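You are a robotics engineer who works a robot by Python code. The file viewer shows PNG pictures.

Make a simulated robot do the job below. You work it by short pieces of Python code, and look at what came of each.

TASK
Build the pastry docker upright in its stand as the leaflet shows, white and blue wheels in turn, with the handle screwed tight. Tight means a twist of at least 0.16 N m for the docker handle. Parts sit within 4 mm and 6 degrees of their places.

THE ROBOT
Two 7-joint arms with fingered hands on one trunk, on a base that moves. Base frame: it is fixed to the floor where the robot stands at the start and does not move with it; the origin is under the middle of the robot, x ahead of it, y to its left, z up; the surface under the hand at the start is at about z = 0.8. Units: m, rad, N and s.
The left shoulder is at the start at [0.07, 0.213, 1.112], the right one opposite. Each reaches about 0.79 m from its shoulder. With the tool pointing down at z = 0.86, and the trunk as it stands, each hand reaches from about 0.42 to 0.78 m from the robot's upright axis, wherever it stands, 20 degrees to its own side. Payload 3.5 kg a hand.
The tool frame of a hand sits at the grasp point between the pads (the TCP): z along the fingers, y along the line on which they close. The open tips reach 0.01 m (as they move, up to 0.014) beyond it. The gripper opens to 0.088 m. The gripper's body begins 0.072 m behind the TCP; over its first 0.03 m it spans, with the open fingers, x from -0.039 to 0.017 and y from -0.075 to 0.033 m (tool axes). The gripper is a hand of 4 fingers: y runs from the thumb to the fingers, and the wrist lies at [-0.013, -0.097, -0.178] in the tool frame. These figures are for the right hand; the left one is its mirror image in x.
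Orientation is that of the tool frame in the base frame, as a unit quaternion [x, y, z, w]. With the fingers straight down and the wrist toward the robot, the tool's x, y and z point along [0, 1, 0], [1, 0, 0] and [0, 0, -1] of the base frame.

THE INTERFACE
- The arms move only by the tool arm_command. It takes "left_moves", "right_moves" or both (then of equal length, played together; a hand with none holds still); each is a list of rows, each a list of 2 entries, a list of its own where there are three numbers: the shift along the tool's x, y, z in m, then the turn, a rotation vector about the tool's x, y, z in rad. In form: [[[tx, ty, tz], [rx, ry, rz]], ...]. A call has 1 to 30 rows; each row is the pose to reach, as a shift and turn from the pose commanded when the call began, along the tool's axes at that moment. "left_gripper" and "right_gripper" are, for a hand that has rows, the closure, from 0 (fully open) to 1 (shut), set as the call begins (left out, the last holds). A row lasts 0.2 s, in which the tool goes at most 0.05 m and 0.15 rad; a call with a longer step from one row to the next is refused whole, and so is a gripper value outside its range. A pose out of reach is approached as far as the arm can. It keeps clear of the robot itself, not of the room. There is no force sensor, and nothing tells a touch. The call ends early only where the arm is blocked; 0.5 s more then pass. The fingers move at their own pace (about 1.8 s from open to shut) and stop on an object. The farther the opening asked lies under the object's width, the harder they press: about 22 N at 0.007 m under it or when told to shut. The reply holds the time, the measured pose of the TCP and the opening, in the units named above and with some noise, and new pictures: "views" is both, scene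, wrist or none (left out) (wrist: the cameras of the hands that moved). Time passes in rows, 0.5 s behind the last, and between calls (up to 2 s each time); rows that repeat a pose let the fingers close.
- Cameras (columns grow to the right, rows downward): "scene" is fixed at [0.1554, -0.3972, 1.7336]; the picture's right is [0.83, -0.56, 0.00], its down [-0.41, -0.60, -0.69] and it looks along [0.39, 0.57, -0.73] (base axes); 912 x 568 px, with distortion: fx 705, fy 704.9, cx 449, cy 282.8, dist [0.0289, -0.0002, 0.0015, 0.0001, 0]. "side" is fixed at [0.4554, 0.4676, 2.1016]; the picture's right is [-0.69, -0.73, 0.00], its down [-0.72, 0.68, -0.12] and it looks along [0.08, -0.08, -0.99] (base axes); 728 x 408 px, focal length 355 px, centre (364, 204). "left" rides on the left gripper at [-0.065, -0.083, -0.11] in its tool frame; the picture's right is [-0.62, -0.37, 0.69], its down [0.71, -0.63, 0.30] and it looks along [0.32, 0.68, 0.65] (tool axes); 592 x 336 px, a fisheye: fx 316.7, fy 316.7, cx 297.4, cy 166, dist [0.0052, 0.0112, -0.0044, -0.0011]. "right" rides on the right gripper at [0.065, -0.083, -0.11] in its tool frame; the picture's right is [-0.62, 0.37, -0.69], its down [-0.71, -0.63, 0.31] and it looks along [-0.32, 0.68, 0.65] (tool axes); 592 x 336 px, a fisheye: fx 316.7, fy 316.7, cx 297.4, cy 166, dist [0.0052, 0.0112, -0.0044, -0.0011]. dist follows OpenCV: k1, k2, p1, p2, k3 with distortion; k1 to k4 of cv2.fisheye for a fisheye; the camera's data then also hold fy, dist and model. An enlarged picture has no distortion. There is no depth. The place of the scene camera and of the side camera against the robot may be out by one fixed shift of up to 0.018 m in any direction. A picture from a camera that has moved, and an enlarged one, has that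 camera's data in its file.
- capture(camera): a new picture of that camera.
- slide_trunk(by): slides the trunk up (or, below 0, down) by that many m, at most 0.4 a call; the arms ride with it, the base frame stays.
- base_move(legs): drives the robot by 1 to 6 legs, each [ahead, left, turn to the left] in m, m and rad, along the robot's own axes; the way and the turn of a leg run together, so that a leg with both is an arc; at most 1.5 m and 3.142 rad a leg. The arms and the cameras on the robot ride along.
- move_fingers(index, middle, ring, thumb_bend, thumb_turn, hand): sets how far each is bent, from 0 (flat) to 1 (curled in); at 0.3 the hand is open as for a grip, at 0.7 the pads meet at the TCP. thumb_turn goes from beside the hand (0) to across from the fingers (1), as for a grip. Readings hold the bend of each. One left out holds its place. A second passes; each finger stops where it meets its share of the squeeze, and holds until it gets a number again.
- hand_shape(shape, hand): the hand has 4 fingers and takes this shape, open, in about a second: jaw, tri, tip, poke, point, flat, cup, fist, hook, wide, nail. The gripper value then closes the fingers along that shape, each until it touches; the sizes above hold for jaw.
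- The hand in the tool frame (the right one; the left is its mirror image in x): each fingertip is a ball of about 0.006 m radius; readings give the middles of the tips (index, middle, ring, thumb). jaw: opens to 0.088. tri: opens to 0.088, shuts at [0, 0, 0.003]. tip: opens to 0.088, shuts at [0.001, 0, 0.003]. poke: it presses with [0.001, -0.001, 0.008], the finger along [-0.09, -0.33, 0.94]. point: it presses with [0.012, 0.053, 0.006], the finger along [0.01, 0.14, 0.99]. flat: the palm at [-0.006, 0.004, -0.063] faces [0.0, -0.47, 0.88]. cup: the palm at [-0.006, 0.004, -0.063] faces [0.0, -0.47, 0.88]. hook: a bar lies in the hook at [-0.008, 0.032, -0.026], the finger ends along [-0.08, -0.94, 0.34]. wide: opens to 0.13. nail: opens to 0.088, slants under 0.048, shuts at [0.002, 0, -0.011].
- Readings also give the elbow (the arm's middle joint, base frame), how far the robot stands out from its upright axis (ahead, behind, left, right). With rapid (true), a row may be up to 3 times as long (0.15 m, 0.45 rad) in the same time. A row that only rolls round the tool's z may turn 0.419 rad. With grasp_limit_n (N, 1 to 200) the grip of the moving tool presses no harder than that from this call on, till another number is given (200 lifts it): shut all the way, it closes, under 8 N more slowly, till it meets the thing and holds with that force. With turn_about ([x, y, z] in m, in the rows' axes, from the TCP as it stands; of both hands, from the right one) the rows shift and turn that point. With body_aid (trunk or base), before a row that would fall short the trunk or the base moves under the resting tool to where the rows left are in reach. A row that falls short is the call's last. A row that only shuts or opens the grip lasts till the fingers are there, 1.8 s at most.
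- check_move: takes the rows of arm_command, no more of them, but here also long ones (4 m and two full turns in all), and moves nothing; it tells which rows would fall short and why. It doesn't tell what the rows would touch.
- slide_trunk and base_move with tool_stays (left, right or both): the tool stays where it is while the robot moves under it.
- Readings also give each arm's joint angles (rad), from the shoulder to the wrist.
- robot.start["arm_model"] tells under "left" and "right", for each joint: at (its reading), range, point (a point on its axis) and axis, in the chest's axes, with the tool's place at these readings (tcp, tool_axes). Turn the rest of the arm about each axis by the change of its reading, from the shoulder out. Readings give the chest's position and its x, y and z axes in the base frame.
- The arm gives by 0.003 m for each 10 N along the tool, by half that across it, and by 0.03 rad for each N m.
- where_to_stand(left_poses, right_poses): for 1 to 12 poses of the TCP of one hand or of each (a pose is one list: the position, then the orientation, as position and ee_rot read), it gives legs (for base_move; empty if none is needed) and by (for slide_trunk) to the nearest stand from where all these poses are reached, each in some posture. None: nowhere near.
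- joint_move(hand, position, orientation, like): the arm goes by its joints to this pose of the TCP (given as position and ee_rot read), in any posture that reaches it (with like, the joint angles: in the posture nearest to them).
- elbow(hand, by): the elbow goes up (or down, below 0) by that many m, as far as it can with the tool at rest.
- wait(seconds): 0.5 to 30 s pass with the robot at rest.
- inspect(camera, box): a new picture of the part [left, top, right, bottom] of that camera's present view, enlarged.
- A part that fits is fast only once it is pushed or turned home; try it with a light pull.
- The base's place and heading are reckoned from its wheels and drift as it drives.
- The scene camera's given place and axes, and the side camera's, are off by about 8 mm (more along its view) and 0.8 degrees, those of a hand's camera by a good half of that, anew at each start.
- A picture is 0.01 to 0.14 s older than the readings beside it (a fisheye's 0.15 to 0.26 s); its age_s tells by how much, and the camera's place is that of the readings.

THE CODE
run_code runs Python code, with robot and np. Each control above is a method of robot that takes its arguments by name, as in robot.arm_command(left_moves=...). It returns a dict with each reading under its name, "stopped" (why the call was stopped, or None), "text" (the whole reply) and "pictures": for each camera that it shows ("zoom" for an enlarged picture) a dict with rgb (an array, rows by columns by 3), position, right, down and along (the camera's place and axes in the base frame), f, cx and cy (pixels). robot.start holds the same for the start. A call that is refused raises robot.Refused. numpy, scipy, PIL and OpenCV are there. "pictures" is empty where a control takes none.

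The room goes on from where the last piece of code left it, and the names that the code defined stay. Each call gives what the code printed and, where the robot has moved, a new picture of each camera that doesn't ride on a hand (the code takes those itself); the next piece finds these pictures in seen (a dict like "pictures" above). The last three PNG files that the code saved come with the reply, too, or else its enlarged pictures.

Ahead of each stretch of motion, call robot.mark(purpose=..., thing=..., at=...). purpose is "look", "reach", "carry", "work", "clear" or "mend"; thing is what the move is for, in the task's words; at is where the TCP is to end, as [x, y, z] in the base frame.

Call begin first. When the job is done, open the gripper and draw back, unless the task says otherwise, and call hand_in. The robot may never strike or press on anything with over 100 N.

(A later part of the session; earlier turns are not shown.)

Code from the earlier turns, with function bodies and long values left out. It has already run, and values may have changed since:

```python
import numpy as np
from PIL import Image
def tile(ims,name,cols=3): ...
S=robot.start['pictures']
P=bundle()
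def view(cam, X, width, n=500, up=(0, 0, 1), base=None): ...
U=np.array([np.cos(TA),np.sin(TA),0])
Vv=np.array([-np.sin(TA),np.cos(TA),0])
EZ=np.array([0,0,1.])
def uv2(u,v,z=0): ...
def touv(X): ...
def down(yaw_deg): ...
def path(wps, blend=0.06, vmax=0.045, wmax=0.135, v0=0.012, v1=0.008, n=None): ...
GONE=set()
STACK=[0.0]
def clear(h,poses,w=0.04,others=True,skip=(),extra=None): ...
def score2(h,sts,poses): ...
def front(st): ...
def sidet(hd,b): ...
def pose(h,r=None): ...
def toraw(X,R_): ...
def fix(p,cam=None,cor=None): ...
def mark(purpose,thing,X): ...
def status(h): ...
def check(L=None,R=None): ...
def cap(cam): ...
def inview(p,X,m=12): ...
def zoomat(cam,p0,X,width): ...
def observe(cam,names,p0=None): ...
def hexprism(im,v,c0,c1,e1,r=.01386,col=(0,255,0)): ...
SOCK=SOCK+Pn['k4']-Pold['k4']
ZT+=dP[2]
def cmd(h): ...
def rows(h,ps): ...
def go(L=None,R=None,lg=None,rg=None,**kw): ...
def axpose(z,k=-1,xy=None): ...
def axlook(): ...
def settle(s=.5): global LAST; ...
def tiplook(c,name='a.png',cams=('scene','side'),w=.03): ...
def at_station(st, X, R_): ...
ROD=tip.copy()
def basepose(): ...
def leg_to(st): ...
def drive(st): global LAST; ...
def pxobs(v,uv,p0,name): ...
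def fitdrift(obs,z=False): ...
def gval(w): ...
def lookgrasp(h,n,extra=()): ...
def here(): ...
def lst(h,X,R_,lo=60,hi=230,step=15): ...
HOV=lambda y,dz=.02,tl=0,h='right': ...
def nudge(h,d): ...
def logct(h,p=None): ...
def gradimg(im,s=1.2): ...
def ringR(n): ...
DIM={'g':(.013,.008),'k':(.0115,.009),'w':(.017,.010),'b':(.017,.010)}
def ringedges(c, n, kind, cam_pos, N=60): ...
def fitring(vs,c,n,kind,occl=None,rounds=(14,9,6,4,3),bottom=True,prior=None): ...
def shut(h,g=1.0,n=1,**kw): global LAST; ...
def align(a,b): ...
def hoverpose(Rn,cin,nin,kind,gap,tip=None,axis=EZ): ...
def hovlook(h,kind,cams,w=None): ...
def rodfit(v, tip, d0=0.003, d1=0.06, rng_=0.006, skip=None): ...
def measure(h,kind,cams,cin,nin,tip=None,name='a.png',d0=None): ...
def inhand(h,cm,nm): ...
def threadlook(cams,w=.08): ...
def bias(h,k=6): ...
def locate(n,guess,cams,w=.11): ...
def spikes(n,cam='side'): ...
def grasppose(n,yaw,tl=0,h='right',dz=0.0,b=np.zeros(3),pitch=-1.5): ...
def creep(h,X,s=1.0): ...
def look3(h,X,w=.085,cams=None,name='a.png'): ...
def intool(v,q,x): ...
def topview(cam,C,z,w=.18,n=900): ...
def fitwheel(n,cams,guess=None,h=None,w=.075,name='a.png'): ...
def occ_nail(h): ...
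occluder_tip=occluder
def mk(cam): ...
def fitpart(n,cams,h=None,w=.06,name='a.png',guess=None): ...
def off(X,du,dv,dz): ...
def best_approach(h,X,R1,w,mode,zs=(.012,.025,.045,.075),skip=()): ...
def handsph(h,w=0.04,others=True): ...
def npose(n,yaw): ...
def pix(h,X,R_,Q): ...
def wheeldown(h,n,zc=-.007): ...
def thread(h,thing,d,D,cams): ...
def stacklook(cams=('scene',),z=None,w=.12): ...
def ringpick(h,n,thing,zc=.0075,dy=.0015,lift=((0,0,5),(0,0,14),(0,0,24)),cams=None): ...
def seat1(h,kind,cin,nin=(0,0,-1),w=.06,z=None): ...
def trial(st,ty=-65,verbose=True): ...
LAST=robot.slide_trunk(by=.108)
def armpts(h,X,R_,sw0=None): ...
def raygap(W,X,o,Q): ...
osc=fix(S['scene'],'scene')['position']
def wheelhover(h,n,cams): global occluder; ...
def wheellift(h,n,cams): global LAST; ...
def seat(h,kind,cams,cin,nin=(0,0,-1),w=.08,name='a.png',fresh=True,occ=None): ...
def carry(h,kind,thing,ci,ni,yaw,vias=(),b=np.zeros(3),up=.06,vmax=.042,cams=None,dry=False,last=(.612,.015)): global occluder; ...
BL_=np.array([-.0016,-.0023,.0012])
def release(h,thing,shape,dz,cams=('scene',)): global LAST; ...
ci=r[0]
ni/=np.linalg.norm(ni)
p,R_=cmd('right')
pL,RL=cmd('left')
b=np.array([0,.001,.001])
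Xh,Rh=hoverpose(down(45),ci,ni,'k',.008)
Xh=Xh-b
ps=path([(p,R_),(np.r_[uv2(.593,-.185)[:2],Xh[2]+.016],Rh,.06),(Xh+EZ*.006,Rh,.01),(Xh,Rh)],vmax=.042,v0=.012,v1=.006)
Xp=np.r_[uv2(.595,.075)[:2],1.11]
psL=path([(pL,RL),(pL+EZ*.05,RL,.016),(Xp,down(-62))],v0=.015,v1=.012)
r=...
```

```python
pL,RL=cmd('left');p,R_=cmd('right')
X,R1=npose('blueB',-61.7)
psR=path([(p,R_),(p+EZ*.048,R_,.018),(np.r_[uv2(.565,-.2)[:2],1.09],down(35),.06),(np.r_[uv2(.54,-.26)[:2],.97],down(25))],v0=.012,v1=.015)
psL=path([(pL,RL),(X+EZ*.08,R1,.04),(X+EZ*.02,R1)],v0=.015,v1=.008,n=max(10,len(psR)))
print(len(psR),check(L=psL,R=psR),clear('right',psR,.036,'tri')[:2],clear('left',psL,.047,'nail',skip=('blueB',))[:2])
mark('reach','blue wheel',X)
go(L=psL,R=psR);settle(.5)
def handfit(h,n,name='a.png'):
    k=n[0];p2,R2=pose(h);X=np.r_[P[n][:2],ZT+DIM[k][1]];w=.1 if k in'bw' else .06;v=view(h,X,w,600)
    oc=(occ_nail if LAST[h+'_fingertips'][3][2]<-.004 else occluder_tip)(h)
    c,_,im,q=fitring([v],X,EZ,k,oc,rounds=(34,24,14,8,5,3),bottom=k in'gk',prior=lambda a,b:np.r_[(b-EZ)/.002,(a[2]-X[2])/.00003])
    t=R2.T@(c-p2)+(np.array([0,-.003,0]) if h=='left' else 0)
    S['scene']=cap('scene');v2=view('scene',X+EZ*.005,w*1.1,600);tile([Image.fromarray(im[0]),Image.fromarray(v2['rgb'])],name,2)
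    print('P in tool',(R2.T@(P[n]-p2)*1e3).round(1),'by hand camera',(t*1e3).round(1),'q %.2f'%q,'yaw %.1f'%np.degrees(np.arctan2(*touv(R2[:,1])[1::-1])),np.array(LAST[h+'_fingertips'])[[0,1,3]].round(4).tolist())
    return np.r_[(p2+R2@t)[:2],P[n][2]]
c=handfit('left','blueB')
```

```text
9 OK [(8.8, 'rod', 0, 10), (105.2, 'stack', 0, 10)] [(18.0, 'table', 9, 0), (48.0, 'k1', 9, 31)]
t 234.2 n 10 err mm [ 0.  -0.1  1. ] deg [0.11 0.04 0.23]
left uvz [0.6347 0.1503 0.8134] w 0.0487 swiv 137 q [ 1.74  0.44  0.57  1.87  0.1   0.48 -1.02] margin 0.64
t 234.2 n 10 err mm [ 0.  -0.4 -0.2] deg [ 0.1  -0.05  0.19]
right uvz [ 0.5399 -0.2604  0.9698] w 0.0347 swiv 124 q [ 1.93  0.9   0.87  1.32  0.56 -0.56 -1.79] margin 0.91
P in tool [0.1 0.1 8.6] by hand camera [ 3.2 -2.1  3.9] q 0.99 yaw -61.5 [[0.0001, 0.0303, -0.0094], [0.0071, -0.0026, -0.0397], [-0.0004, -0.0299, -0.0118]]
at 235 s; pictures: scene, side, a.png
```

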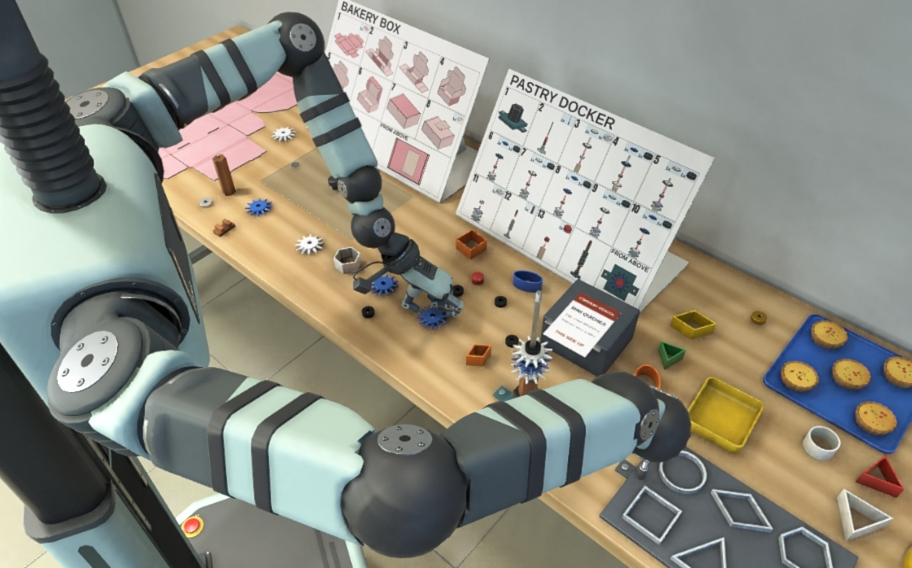

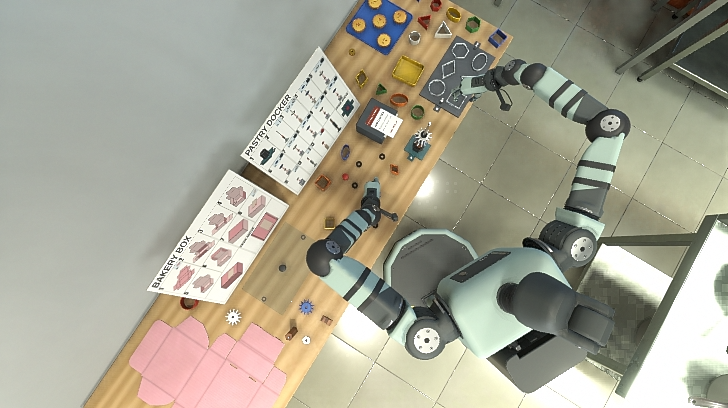

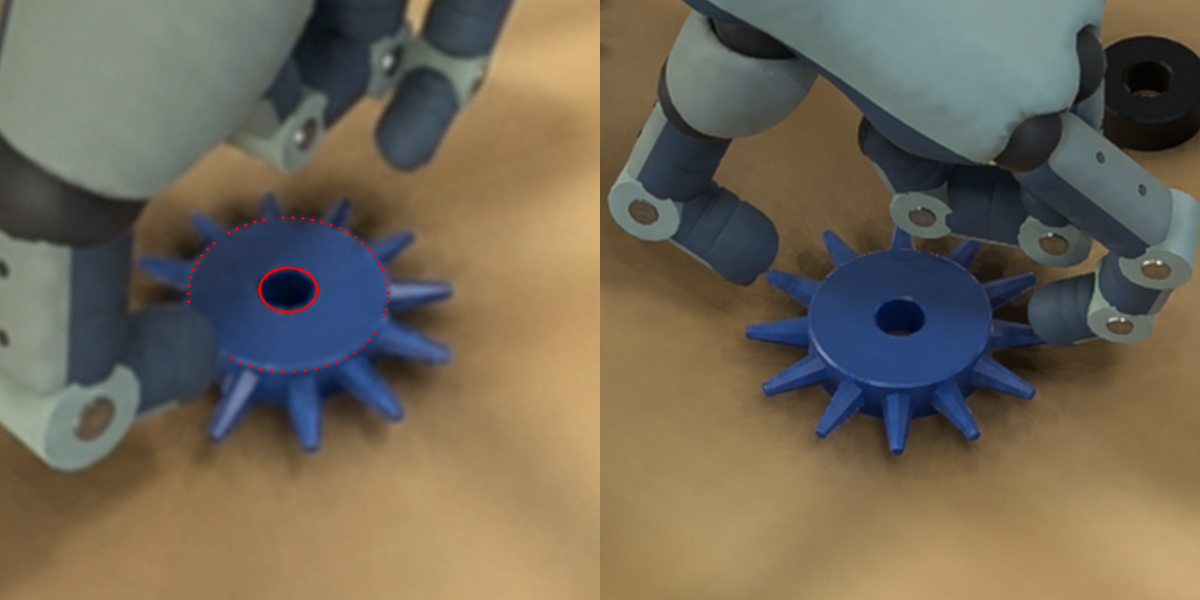

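```python
import inspect as _i
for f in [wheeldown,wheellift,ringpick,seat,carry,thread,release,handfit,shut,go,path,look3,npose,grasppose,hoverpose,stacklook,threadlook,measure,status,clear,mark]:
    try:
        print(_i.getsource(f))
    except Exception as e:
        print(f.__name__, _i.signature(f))
print(c,P['blueB'],STACK,GONE)
status()
```

```text
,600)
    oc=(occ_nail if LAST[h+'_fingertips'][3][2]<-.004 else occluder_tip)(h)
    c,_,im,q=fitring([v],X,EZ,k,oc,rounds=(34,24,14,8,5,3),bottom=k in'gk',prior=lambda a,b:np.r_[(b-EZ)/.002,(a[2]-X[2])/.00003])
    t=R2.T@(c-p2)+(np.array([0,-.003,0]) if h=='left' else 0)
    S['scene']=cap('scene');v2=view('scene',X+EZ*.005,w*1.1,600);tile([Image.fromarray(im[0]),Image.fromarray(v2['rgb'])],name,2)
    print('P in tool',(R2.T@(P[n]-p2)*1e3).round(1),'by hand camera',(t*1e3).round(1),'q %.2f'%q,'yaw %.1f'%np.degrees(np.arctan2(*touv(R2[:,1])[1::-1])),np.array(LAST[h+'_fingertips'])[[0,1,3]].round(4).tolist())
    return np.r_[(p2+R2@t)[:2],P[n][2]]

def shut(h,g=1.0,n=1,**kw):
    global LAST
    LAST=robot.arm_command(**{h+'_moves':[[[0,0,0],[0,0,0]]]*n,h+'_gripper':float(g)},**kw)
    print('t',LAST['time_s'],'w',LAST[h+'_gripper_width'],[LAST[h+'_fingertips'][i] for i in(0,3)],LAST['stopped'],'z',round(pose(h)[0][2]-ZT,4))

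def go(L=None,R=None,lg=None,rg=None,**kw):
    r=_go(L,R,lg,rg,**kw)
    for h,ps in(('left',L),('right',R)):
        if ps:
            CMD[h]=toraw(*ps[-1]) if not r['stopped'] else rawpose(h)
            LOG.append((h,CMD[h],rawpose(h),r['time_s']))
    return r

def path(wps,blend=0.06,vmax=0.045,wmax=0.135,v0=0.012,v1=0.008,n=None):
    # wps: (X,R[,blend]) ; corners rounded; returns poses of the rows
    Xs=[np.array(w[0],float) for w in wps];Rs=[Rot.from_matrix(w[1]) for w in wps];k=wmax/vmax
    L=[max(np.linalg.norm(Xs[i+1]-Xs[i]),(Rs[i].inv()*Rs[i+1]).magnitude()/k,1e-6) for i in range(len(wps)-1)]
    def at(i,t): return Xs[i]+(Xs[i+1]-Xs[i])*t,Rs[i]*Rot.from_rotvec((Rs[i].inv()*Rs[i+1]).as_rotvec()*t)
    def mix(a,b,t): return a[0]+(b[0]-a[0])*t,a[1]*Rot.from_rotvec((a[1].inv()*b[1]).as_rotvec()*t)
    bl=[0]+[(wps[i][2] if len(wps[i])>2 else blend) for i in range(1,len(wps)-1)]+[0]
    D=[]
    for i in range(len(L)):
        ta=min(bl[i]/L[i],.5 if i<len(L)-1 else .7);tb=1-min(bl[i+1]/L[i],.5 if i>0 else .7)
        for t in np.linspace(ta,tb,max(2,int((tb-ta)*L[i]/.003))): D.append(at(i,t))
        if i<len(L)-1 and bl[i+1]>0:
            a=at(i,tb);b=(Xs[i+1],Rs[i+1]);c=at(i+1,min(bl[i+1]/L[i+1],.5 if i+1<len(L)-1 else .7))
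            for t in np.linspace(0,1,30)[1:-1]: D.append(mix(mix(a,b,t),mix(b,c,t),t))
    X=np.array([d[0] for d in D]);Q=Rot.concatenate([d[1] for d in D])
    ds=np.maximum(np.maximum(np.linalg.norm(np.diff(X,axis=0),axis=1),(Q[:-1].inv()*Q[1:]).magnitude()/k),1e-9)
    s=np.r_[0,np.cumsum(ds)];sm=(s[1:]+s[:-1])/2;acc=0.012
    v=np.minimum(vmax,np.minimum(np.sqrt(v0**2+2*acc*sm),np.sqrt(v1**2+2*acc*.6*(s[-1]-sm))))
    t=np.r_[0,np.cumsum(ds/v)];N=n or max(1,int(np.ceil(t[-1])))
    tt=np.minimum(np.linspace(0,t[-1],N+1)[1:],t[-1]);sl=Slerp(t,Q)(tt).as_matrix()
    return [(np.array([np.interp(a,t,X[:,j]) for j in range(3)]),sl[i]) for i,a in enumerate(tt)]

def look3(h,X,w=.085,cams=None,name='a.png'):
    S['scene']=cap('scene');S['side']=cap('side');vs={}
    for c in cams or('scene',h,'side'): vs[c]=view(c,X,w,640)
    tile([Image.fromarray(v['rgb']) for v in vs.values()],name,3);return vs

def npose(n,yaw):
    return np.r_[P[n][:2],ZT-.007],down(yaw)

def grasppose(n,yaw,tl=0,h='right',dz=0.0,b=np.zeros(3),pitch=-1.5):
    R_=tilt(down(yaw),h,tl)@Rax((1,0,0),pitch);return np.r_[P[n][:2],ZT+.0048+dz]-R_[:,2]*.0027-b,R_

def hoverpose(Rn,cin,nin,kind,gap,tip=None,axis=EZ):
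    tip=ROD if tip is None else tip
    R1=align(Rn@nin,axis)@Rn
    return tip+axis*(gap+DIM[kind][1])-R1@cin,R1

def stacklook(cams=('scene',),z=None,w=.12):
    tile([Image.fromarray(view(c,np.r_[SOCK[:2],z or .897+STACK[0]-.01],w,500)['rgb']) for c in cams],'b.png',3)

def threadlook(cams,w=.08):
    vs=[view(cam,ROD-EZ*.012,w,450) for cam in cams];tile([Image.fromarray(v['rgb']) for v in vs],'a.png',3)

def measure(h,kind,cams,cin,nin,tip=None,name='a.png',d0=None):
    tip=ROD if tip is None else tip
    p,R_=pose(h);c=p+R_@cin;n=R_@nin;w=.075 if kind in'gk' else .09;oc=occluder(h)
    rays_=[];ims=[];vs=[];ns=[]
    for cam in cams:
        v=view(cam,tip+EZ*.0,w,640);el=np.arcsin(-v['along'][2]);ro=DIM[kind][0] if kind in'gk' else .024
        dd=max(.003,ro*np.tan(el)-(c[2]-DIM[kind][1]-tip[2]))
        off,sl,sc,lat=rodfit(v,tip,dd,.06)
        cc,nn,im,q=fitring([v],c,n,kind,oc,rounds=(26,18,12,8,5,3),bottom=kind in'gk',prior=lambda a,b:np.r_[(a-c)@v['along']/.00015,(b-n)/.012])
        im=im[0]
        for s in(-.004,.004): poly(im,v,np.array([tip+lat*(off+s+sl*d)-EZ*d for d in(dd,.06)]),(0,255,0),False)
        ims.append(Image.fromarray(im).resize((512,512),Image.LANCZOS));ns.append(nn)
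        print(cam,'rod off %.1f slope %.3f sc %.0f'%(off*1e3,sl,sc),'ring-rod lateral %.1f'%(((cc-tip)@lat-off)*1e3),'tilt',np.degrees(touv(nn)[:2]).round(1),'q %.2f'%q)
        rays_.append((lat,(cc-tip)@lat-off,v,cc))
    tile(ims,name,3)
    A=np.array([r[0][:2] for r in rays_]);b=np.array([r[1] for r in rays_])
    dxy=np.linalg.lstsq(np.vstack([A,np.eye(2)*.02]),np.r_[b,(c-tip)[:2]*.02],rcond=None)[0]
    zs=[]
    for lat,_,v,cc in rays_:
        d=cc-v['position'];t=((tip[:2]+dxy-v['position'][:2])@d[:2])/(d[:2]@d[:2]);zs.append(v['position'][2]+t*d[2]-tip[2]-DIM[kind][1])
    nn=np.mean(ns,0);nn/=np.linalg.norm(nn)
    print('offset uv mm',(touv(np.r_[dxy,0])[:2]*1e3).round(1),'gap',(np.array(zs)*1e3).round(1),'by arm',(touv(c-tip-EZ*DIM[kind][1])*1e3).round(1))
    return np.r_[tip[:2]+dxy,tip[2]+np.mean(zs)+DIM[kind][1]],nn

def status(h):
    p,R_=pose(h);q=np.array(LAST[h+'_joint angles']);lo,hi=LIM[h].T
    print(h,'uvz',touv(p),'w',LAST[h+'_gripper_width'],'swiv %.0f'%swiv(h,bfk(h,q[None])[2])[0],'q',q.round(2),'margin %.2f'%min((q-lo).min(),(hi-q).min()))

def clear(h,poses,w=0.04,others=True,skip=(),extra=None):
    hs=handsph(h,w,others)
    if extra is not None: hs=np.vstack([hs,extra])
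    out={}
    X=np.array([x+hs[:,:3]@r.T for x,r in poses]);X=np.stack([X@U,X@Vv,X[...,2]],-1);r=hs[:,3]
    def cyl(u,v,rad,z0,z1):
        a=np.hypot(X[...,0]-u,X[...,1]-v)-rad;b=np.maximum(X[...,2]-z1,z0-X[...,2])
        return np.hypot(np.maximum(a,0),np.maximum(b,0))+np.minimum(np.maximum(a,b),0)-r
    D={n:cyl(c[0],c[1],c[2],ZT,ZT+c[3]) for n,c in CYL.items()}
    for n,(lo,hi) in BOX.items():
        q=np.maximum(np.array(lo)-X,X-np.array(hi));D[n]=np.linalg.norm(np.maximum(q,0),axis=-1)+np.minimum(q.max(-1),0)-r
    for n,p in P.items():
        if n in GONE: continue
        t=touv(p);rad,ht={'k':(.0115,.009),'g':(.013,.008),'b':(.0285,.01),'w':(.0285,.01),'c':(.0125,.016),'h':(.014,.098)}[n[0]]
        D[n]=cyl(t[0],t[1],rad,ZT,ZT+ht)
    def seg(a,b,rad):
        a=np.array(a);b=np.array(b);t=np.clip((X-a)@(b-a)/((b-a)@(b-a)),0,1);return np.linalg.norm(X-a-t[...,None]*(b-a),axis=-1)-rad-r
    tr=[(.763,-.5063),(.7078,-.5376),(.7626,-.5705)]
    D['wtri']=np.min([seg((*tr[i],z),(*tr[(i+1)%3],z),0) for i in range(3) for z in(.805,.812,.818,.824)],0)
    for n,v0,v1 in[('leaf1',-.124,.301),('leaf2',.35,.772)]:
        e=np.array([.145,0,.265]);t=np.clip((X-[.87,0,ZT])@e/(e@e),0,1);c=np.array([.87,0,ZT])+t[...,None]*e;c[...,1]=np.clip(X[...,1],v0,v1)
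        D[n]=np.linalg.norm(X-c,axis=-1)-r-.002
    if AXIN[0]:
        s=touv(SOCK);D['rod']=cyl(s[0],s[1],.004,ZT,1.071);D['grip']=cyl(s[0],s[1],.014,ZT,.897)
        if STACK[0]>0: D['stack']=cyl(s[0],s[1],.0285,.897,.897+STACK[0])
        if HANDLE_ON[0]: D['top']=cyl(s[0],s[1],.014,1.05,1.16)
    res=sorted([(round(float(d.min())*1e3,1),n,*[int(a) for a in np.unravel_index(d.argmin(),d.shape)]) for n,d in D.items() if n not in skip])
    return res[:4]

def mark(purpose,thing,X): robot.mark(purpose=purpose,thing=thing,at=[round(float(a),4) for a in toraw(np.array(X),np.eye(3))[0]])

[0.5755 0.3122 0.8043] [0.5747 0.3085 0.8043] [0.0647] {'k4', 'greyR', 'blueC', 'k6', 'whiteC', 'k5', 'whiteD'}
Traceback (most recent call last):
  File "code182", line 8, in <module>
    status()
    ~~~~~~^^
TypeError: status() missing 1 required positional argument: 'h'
at 235 s; pictures: none, as the robot has not moved
```

```python
status('left');status('right')
```

```text
left uvz [0.6346 0.1503 0.813 ] w 0.0487 swiv 137 q [ 1.74  0.44  0.57  1.87  0.1   0.48 -1.02] margin 0.64
right uvz [ 0.54   -0.2604  0.9698] w 0.0347 swiv 124 q [ 1.93  0.9   0.87  1.32  0.56 -0.56 -1.79] margin 0.91
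at 235 s; pictures: none, as the robot has not moved
```

```python
P['blueB']=c
wheeldown('left','blueB',-.0075)
shut('left',1.0,3,grasp_limit_n=5)
tp=np.array(LAST['left_fingertips']);print('span',(tp[0,1]-tp[3,1])*1e3,tp.round(4).tolist())
_=look3('left',P['blueB'],.11)
```

```text
t 235.6 n 3 err mm [ 0.4 -0.3  4. ] deg [0.11 0.04 0.23]
left uvz [0.6368 0.1534 0.7959] w 0.0482 swiv 137 q [ 1.69  0.43  0.56  1.82  0.05  0.48 -1.05] margin 0.69
[-0.0002, 0.0299, -0.011] [-0.0004, -0.0299, -0.0118] TCP h -3.5 wheel in tool [-0.2 -0.5 -8.4]
t 236.7 w 0.0387 [[-0.0011, 0.0235, -0.0114], [-0.0013, -0.026, -0.0113]] None z -0.0033
span 49.5 [[-0.0011, 0.0235, -0.0114], [0.0071, -0.0026, -0.0397], [0.0209, -0.0049, -0.0469], [-0.0013, -0.026, -0.0113]]
at 237 s; pictures: scene, side, a.png
```

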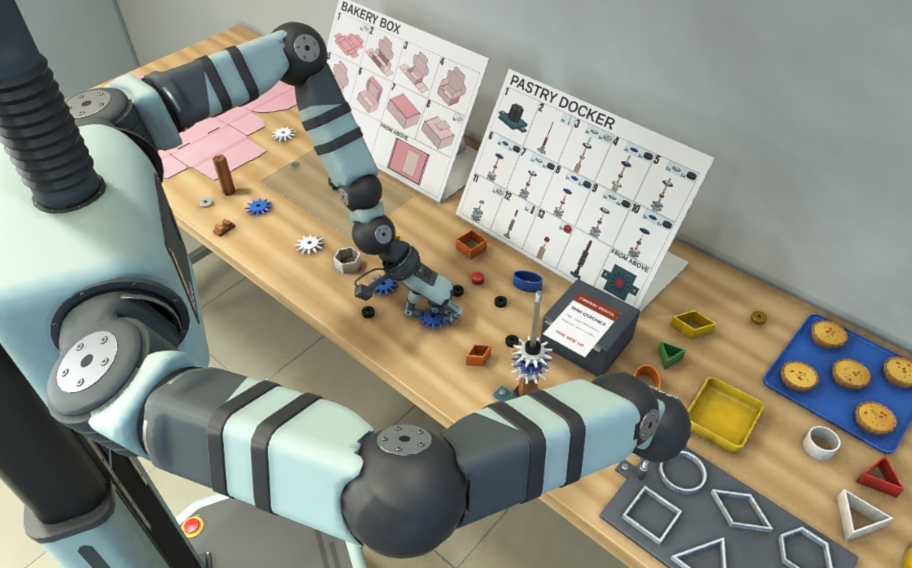

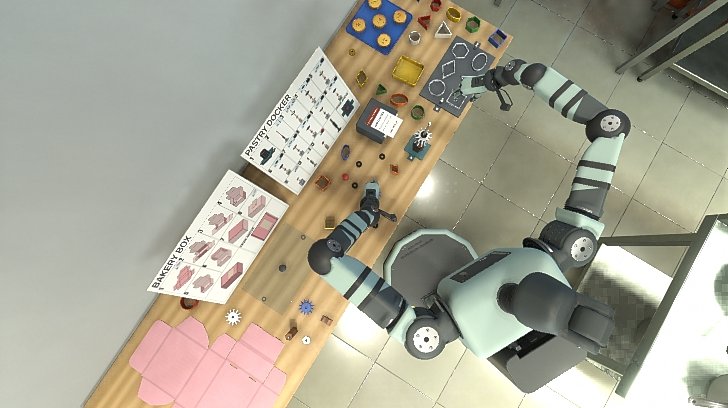

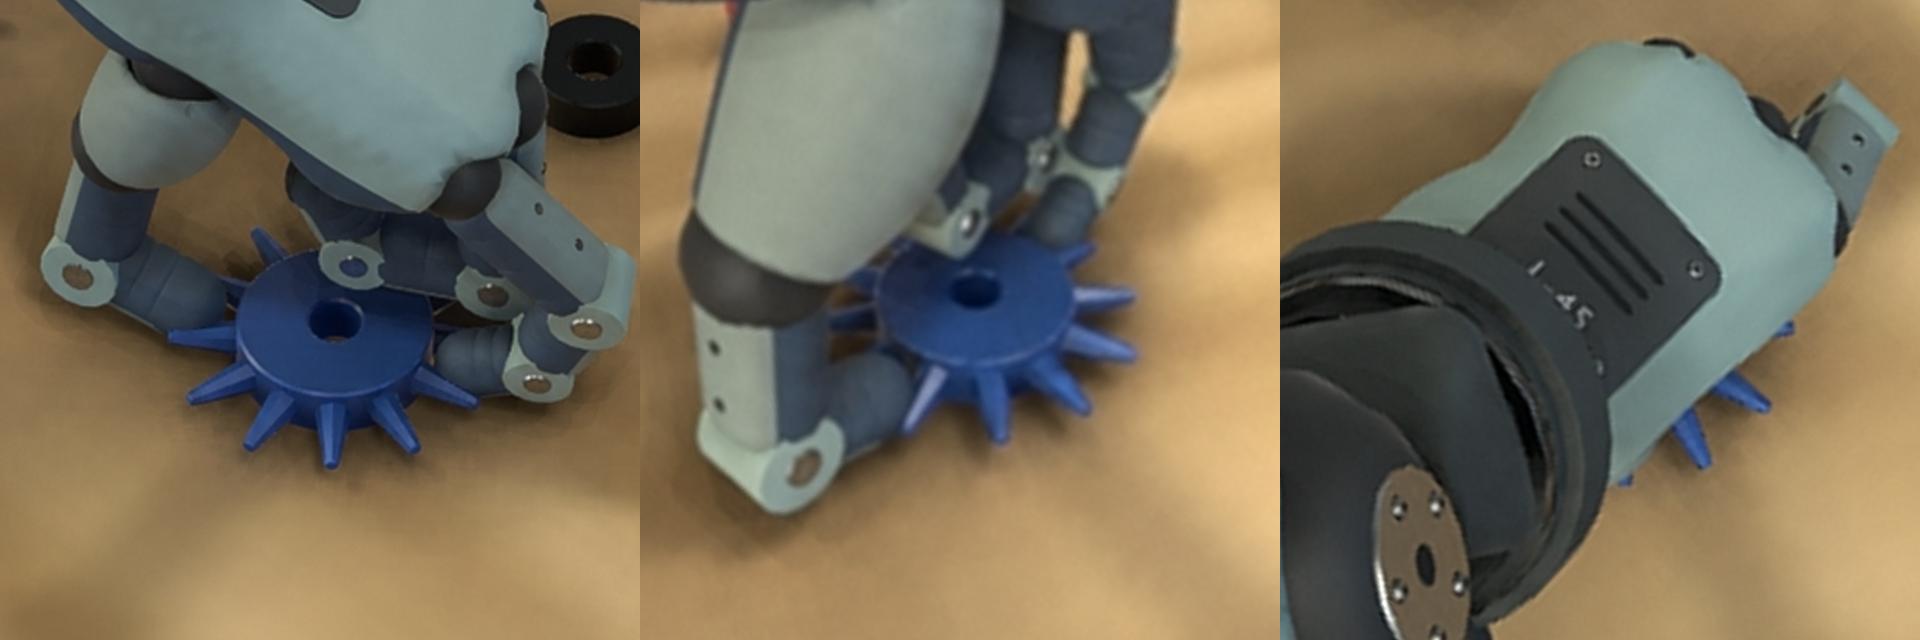

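```python
ci,ni=wheellift('left','blueB',('left','scene'))
print(ci,ni)
```

```text
t 237.8 n 3 err mm [ 0.3 -1.5  0.5] deg [0.21 0.08 0.08]
left uvz [0.6364 0.1523 0.8164] w 0.0312 swiv 137 q [ 1.75  0.45  0.56  1.88  0.09  0.48 -1.02] margin 0.63
span 48.0
   left [ 1.4 -2.8 -9.4] [ 0.068 -0.077 -0.995] q 0.88
   scene [-1.7 -5.1 -9.4] [ 0.101 -0.041 -0.994] q 0.95
tips [[-0.002, 0.0188, -0.0089], [0.0071, -0.0026, -0.0397], [-0.0008, -0.0292, -0.0099]] 0.0312 t 237.8
   left [ 0.9 -4.7 -9.4] [ 0.143 -0.038 -0.989] q 0.52
   scene [-2.4 -6.4 -9.4] [ 0.076 -0.042 -0.996] q 0.91
tips [[-0.0019, 0.0163, -0.0087], [0.0071, -0.0026, -0.0397], [-0.0012, -0.03, -0.0096]] 0.0326 t 238.8
[ 0.0009 -0.0047 -0.0094] [ 0.1097 -0.0403 -0.9932]
at 239 s; pictures: scene, side, b.png, a.png
```

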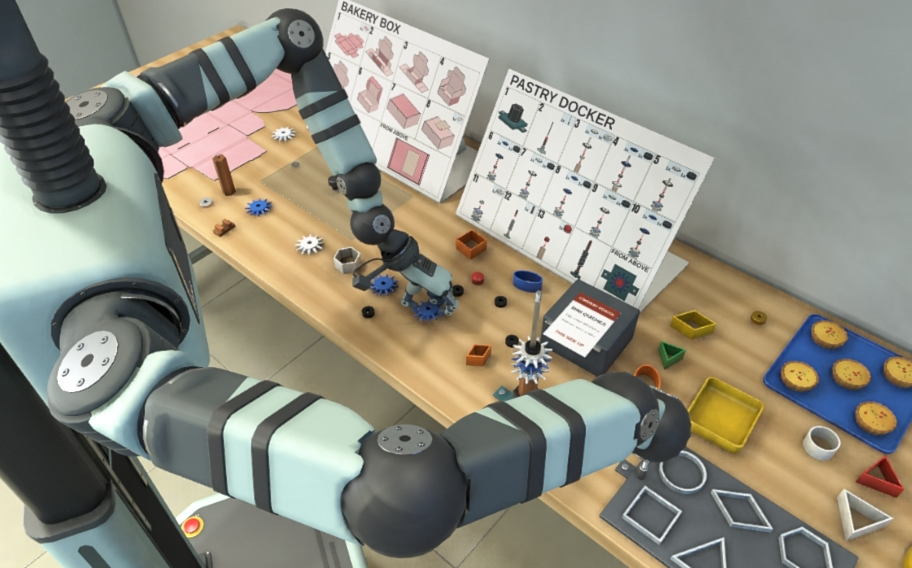

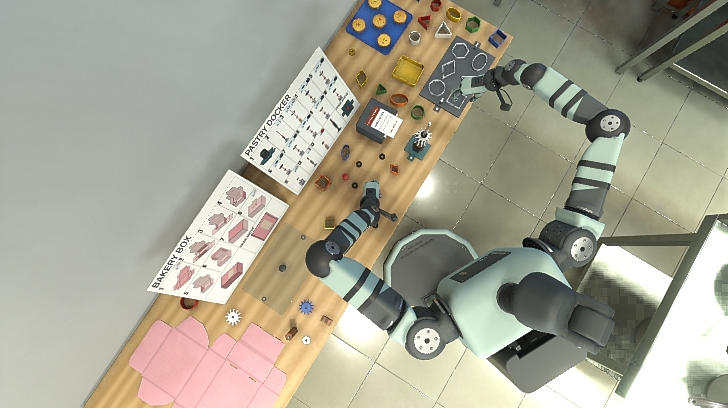

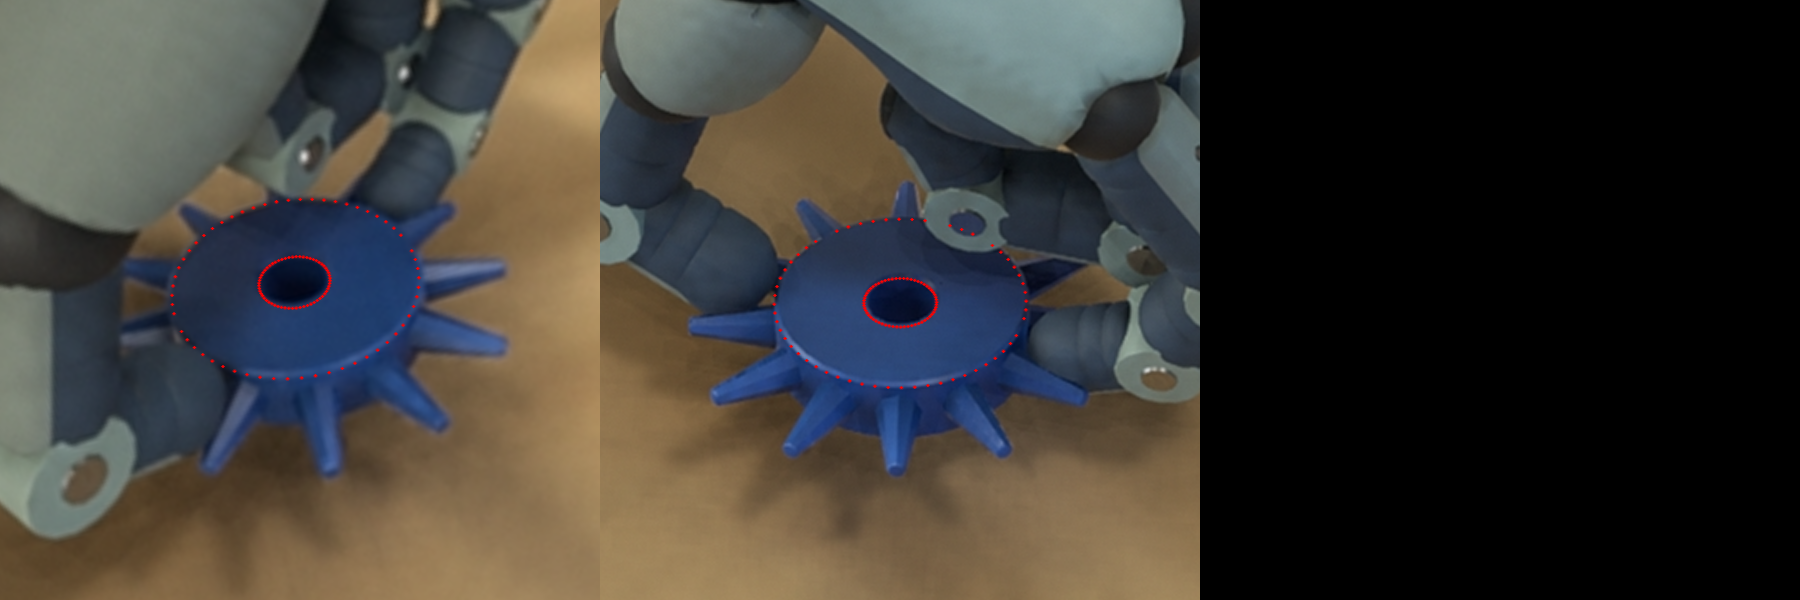

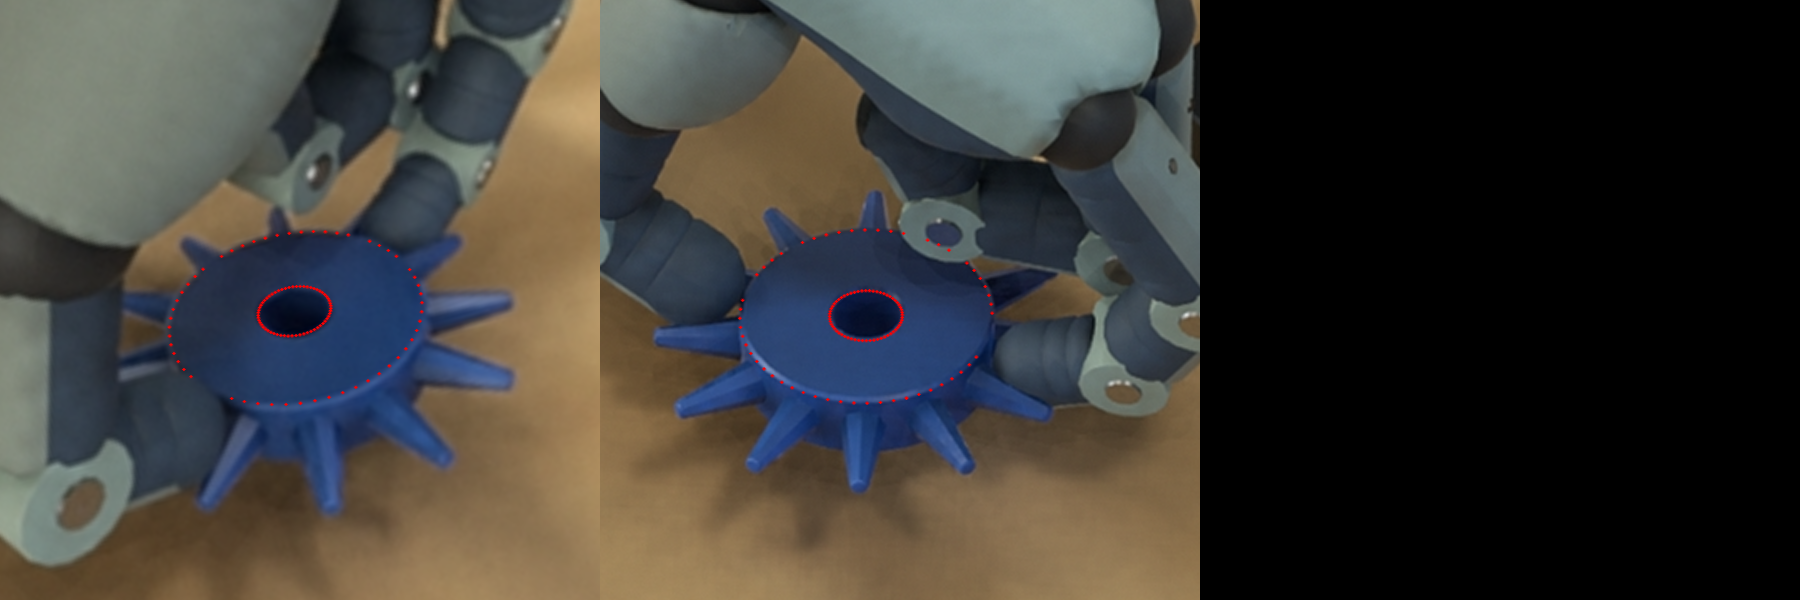

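```python
ci,ni=seat('left','b',('left','scene'),np.array([-.001,-.0047,-.0102]),np.array([.09,-.045,-.995]),name='b.png')
ps=carry('left','b','blue wheel',ci,ni,-65,b=BL_,dry=True)
print(ci,ni)
```

```text
left [  0.5  -5.4 -10.2] [ 0.155 -0.047 -0.987] q 0.68
   scene [ -3.1  -6.1 -10.2] [ 0.077 -0.043 -0.996] q 0.94
tips [[-0.0019, 0.0163, -0.0087], [0.0071, -0.0026, -0.0397], [-0.0012, -0.03, -0.0096]] 0.0326 t 238.8
14 OK [(18.2, 'rod', 12, 10), (61.2, 'table', 0, 0), (76.5, 'k1', 0, 0)] load [(15.8, 'rod', 8, 34), (66.3, 'table', 0, 34)]
[ 0.0005 -0.0054 -0.0102] [ 0.1161 -0.0449 -0.9922]
at 239 s; pictures: scene, side, b.png
```

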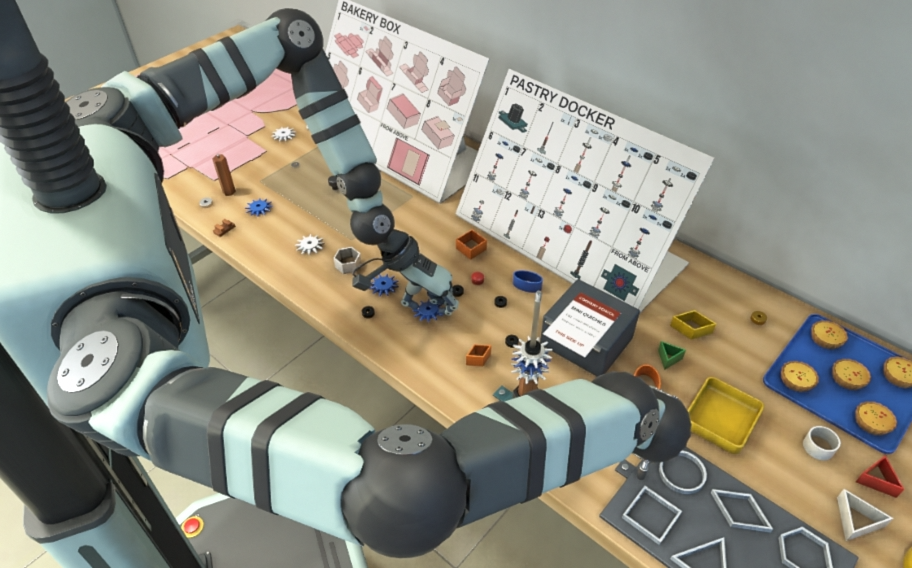

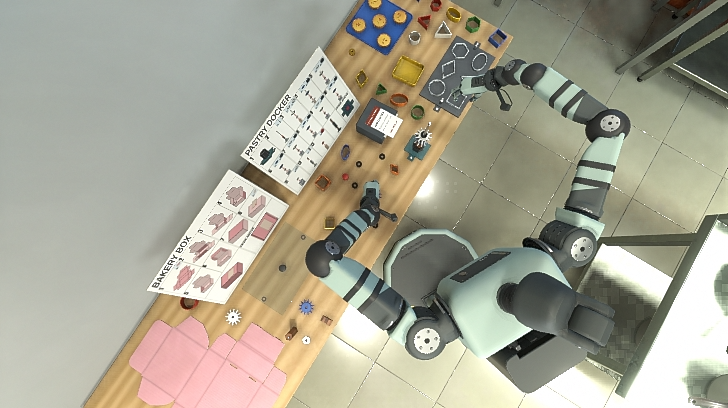

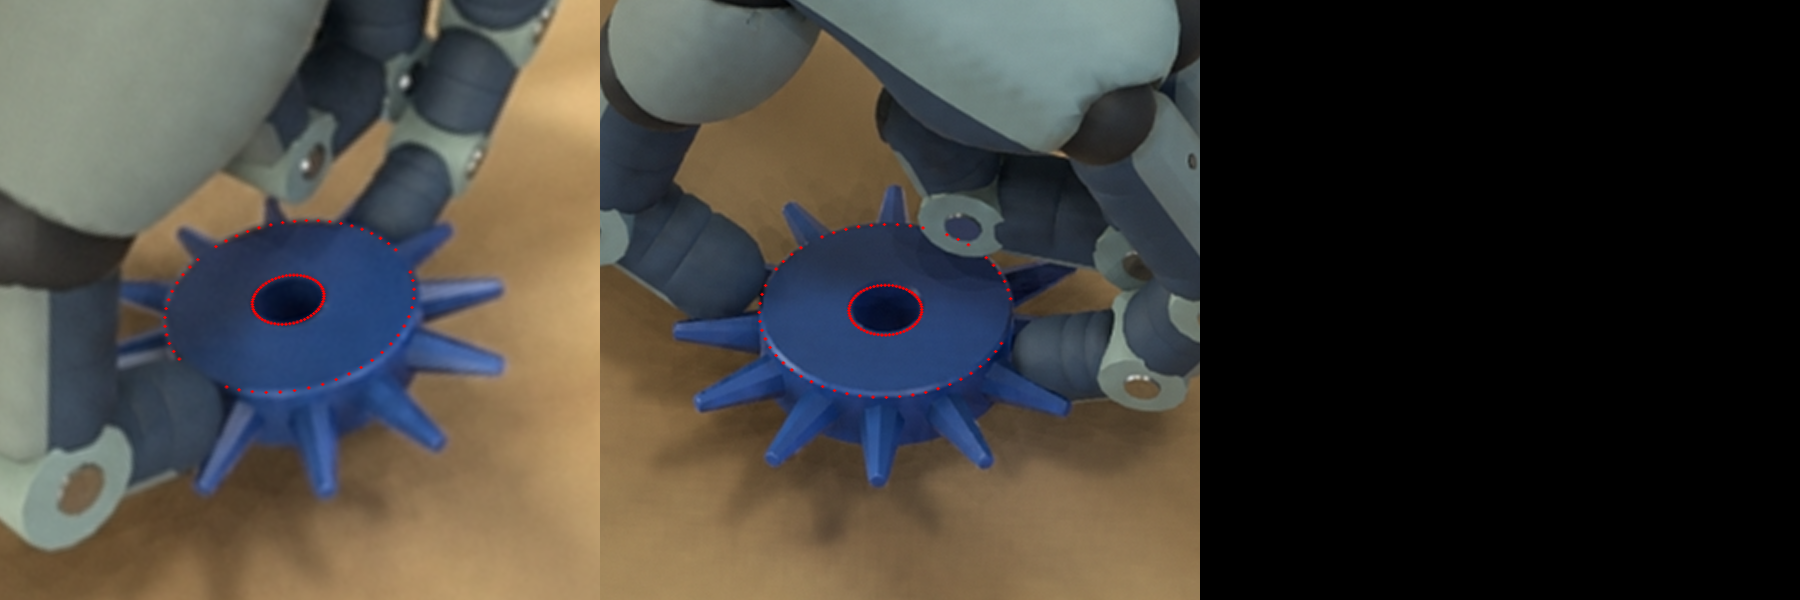

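```python
ni=np.array([.105,-.045,-.993]);ni/=np.linalg.norm(ni)
r=carry('left','b','blue wheel',ci,ni,-65,b=BL_)
```

```text
14 OK [(18.2, 'rod', 12, 10), (61.2, 'table', 0, 0), (76.5, 'k1', 0, 0)] load [(15.8, 'rod', 8, 34), (66.3, 'table', 0, 34)]
t 242.6 n 14 err mm [ 1.6 -0.9  1.6] deg [ 0.06  0.11 -0.09]
left uvz [ 0.5948 -0.092   1.0794] w 0.0324 swiv 154 q [ 2.22 -0.24  0.94  1.26  0.68 -0.27 -0.55] margin 0.16
left rod off -2.9 slope 0.000 sc 16 ring-rod lateral 1.6 tilt [-1.8 -0.2] q 0.54
scene rod off 0.2 slope 0.000 sc 29 ring-rod lateral 0.3 tilt [-1.3 -1.3] q 1.00
offset uv mm [-1.4 -1.2] gap [11.   8.5] by arm [3.5 0.9 8.6]
[[-0.0019, 0.0163, -0.0087], [0.0071, -0.0026, -0.0397], [-0.0012, -0.03, -0.0096]]
at 243 s; pictures: scene, side, a.png
```

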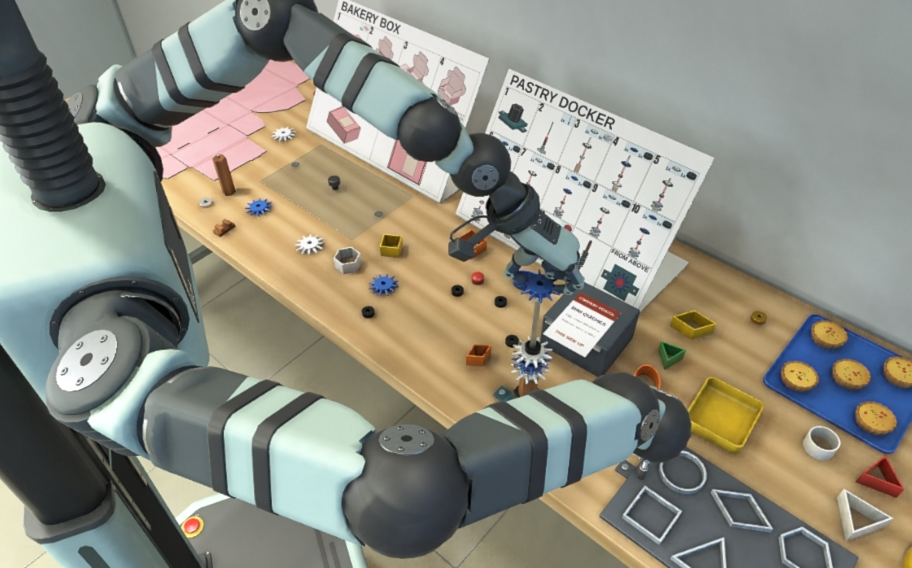

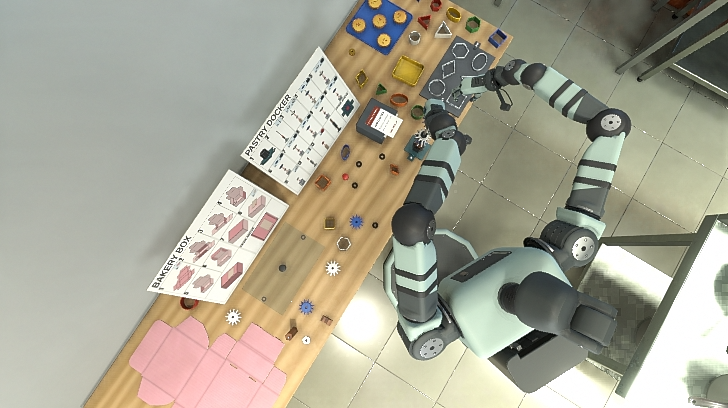

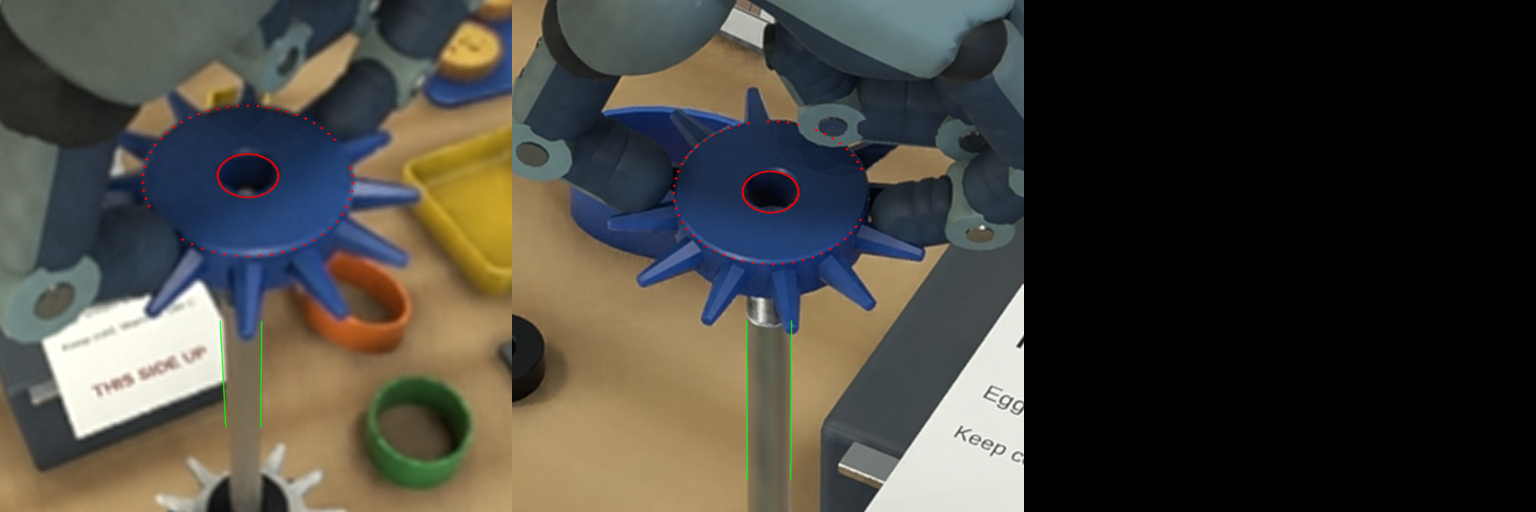

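```python
thread('left','blue wheel',U*.0009+Vv*.0008,.024,('scene','left'))
```

```text
t 244.5 n 6 err mm [ 1.2 -1.6  2.2] deg [-0.05  0.06  0.01]
left uvz [ 0.5952 -0.0918  1.056 ] w 0.0321 swiv 154 q [ 2.18 -0.25  0.92  1.28  0.65 -0.22 -0.54] margin 0.16
[[-0.0022, 0.0172, -0.0085], [0.0071, -0.0026, -0.0397], [0.0212, -0.0085, -0.0456], [-0.0012, -0.03, -0.0096]]
at 245 s; pictures: scene, side, a.png
```

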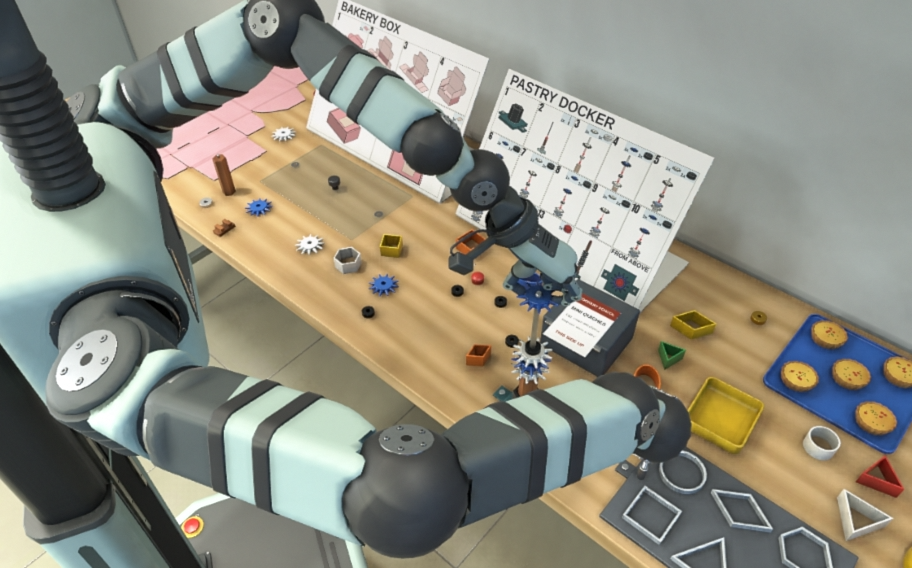

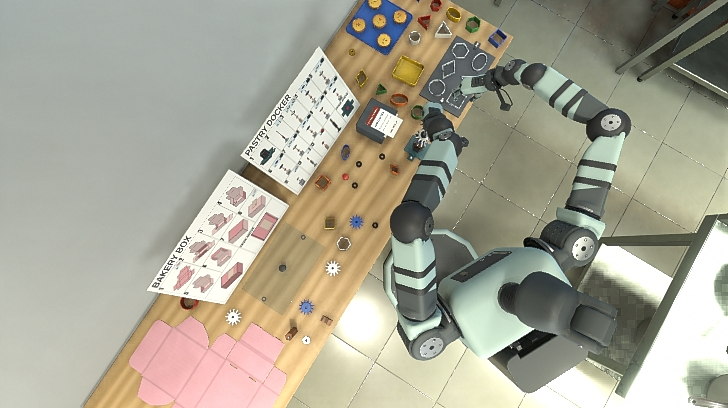

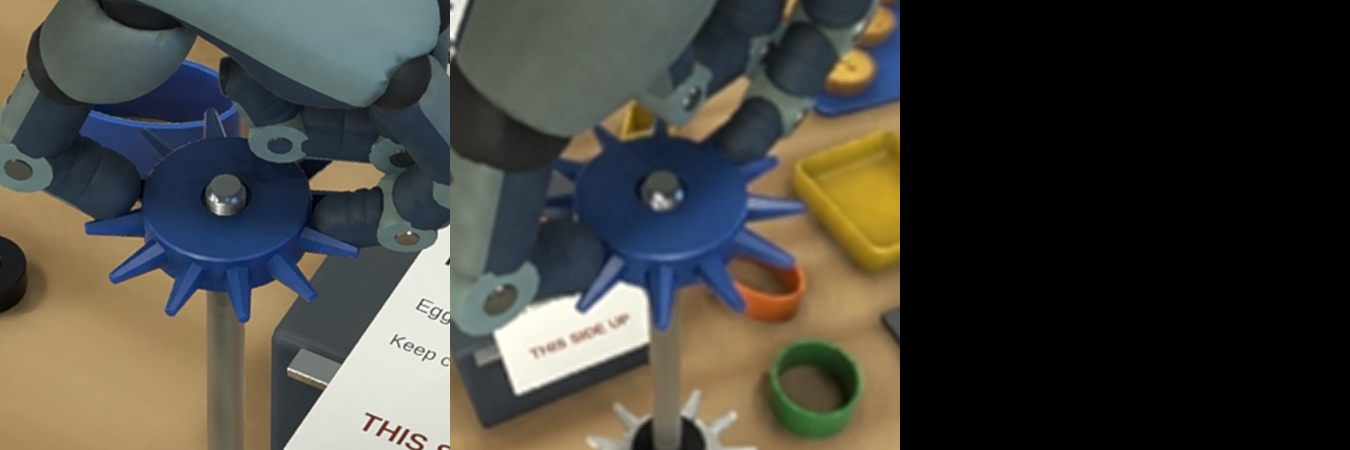

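```python
release('left','blue wheel','nail',.0097)
for n in ['k3','k2','k1','k7']:
    for yaw in (-35,-50,-65,-80,-95,-110):
        X,R1=grasppose(n,yaw,2.5,'left',dz=.0003,pitch=-.7)
        print(n,yaw,clear('left',[(X+EZ*z,R1) for z in(0,.01,.02,.04,.07)],.036,'tri',skip=('table',n))[:2])
```

```text
245.4 [0.0744]
k3 -35 [(5.6, 'ordia', 0, 14), (10.4, 'box', 0, 6)]
k3 -50 [(6.7, 'box', 0, 26), (9.7, 'ordia', 0, 14)]
k3 -65 [(4.5, 'box', 0, 26), (15.8, 'ordia', 0, 14)]
k3 -80 [(8.5, 'box', 0, 26), (22.3, 'card', 3, 26)]
k3 -95 [(5.9, 'box', 0, 38), (20.0, 'card', 3, 26)]
k3 -110 [(5.7, 'box', 0, 38), (19.8, 'card', 3, 26)]
k2 -35 [(-3.0, 'blueell', 0, 24), (39.8, 'cap', 0, 37)]
k2 -50 [(1.0, 'blueell', 0, 24), (37.7, 'cap', 0, 13)]
k2 -65 [(7.3, 'blueell', 0, 24), (31.4, 'cap', 0, 13)]
k2 -80 [(13.0, 'blueell', 0, 37), (26.2, 'cap', 0, 14)]
k2 -95 [(13.2, 'blueell', 0, 37), (22.5, 'cap', 0, 14)]
k2 -110 [(14.8, 'blueell', 0, 37), (21.5, 'cap', 0, 14)]
k1 -35 [(-0.6, 'cap', 0, 23), (40.9, 'k2', 0, 3)]
k1 -50 [(3.6, 'cap', 0, 23), (38.0, 'k2', 0, 3)]
k1 -65 [(10.2, 'cap', 0, 23), (37.3, 'k2', 0, 23)]
k1 -80 [(17.7, 'cap', 0, 22), (34.9, 'k2', 0, 23)]
k1 -95 [(21.7, 'cap', 0, 37), (35.3, 'k2', 0, 23)]
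k1 -110 [(23.0, 'cap', 0, 37), (38.6, 'k2', 0, 23)]
k7 -35 [(16.1, 'blueD', 0, 22), (77.4, 'whex', 0, 37)]
k7 -50 [(22.9, 'blueD', 0, 22), (80.7, 'whex', 0, 37)]
k7 -65 [(29.9, 'blueD', 0, 21), (81.6, 'whex', 0, 15)]
k7 -80 [(31.4, 'blueD', 0, 37), (74.2, 'whex', 0, 16)]
k7 -95 [(26.9, 'blueD', 0, 12), (67.7, 'whex', 0, 16)]
k7 -110 [(20.5, 'blueD', 0, 12), (63.5, 'whex', 0, 16)]
at 247 s; pictures: scene, side, b.png
```

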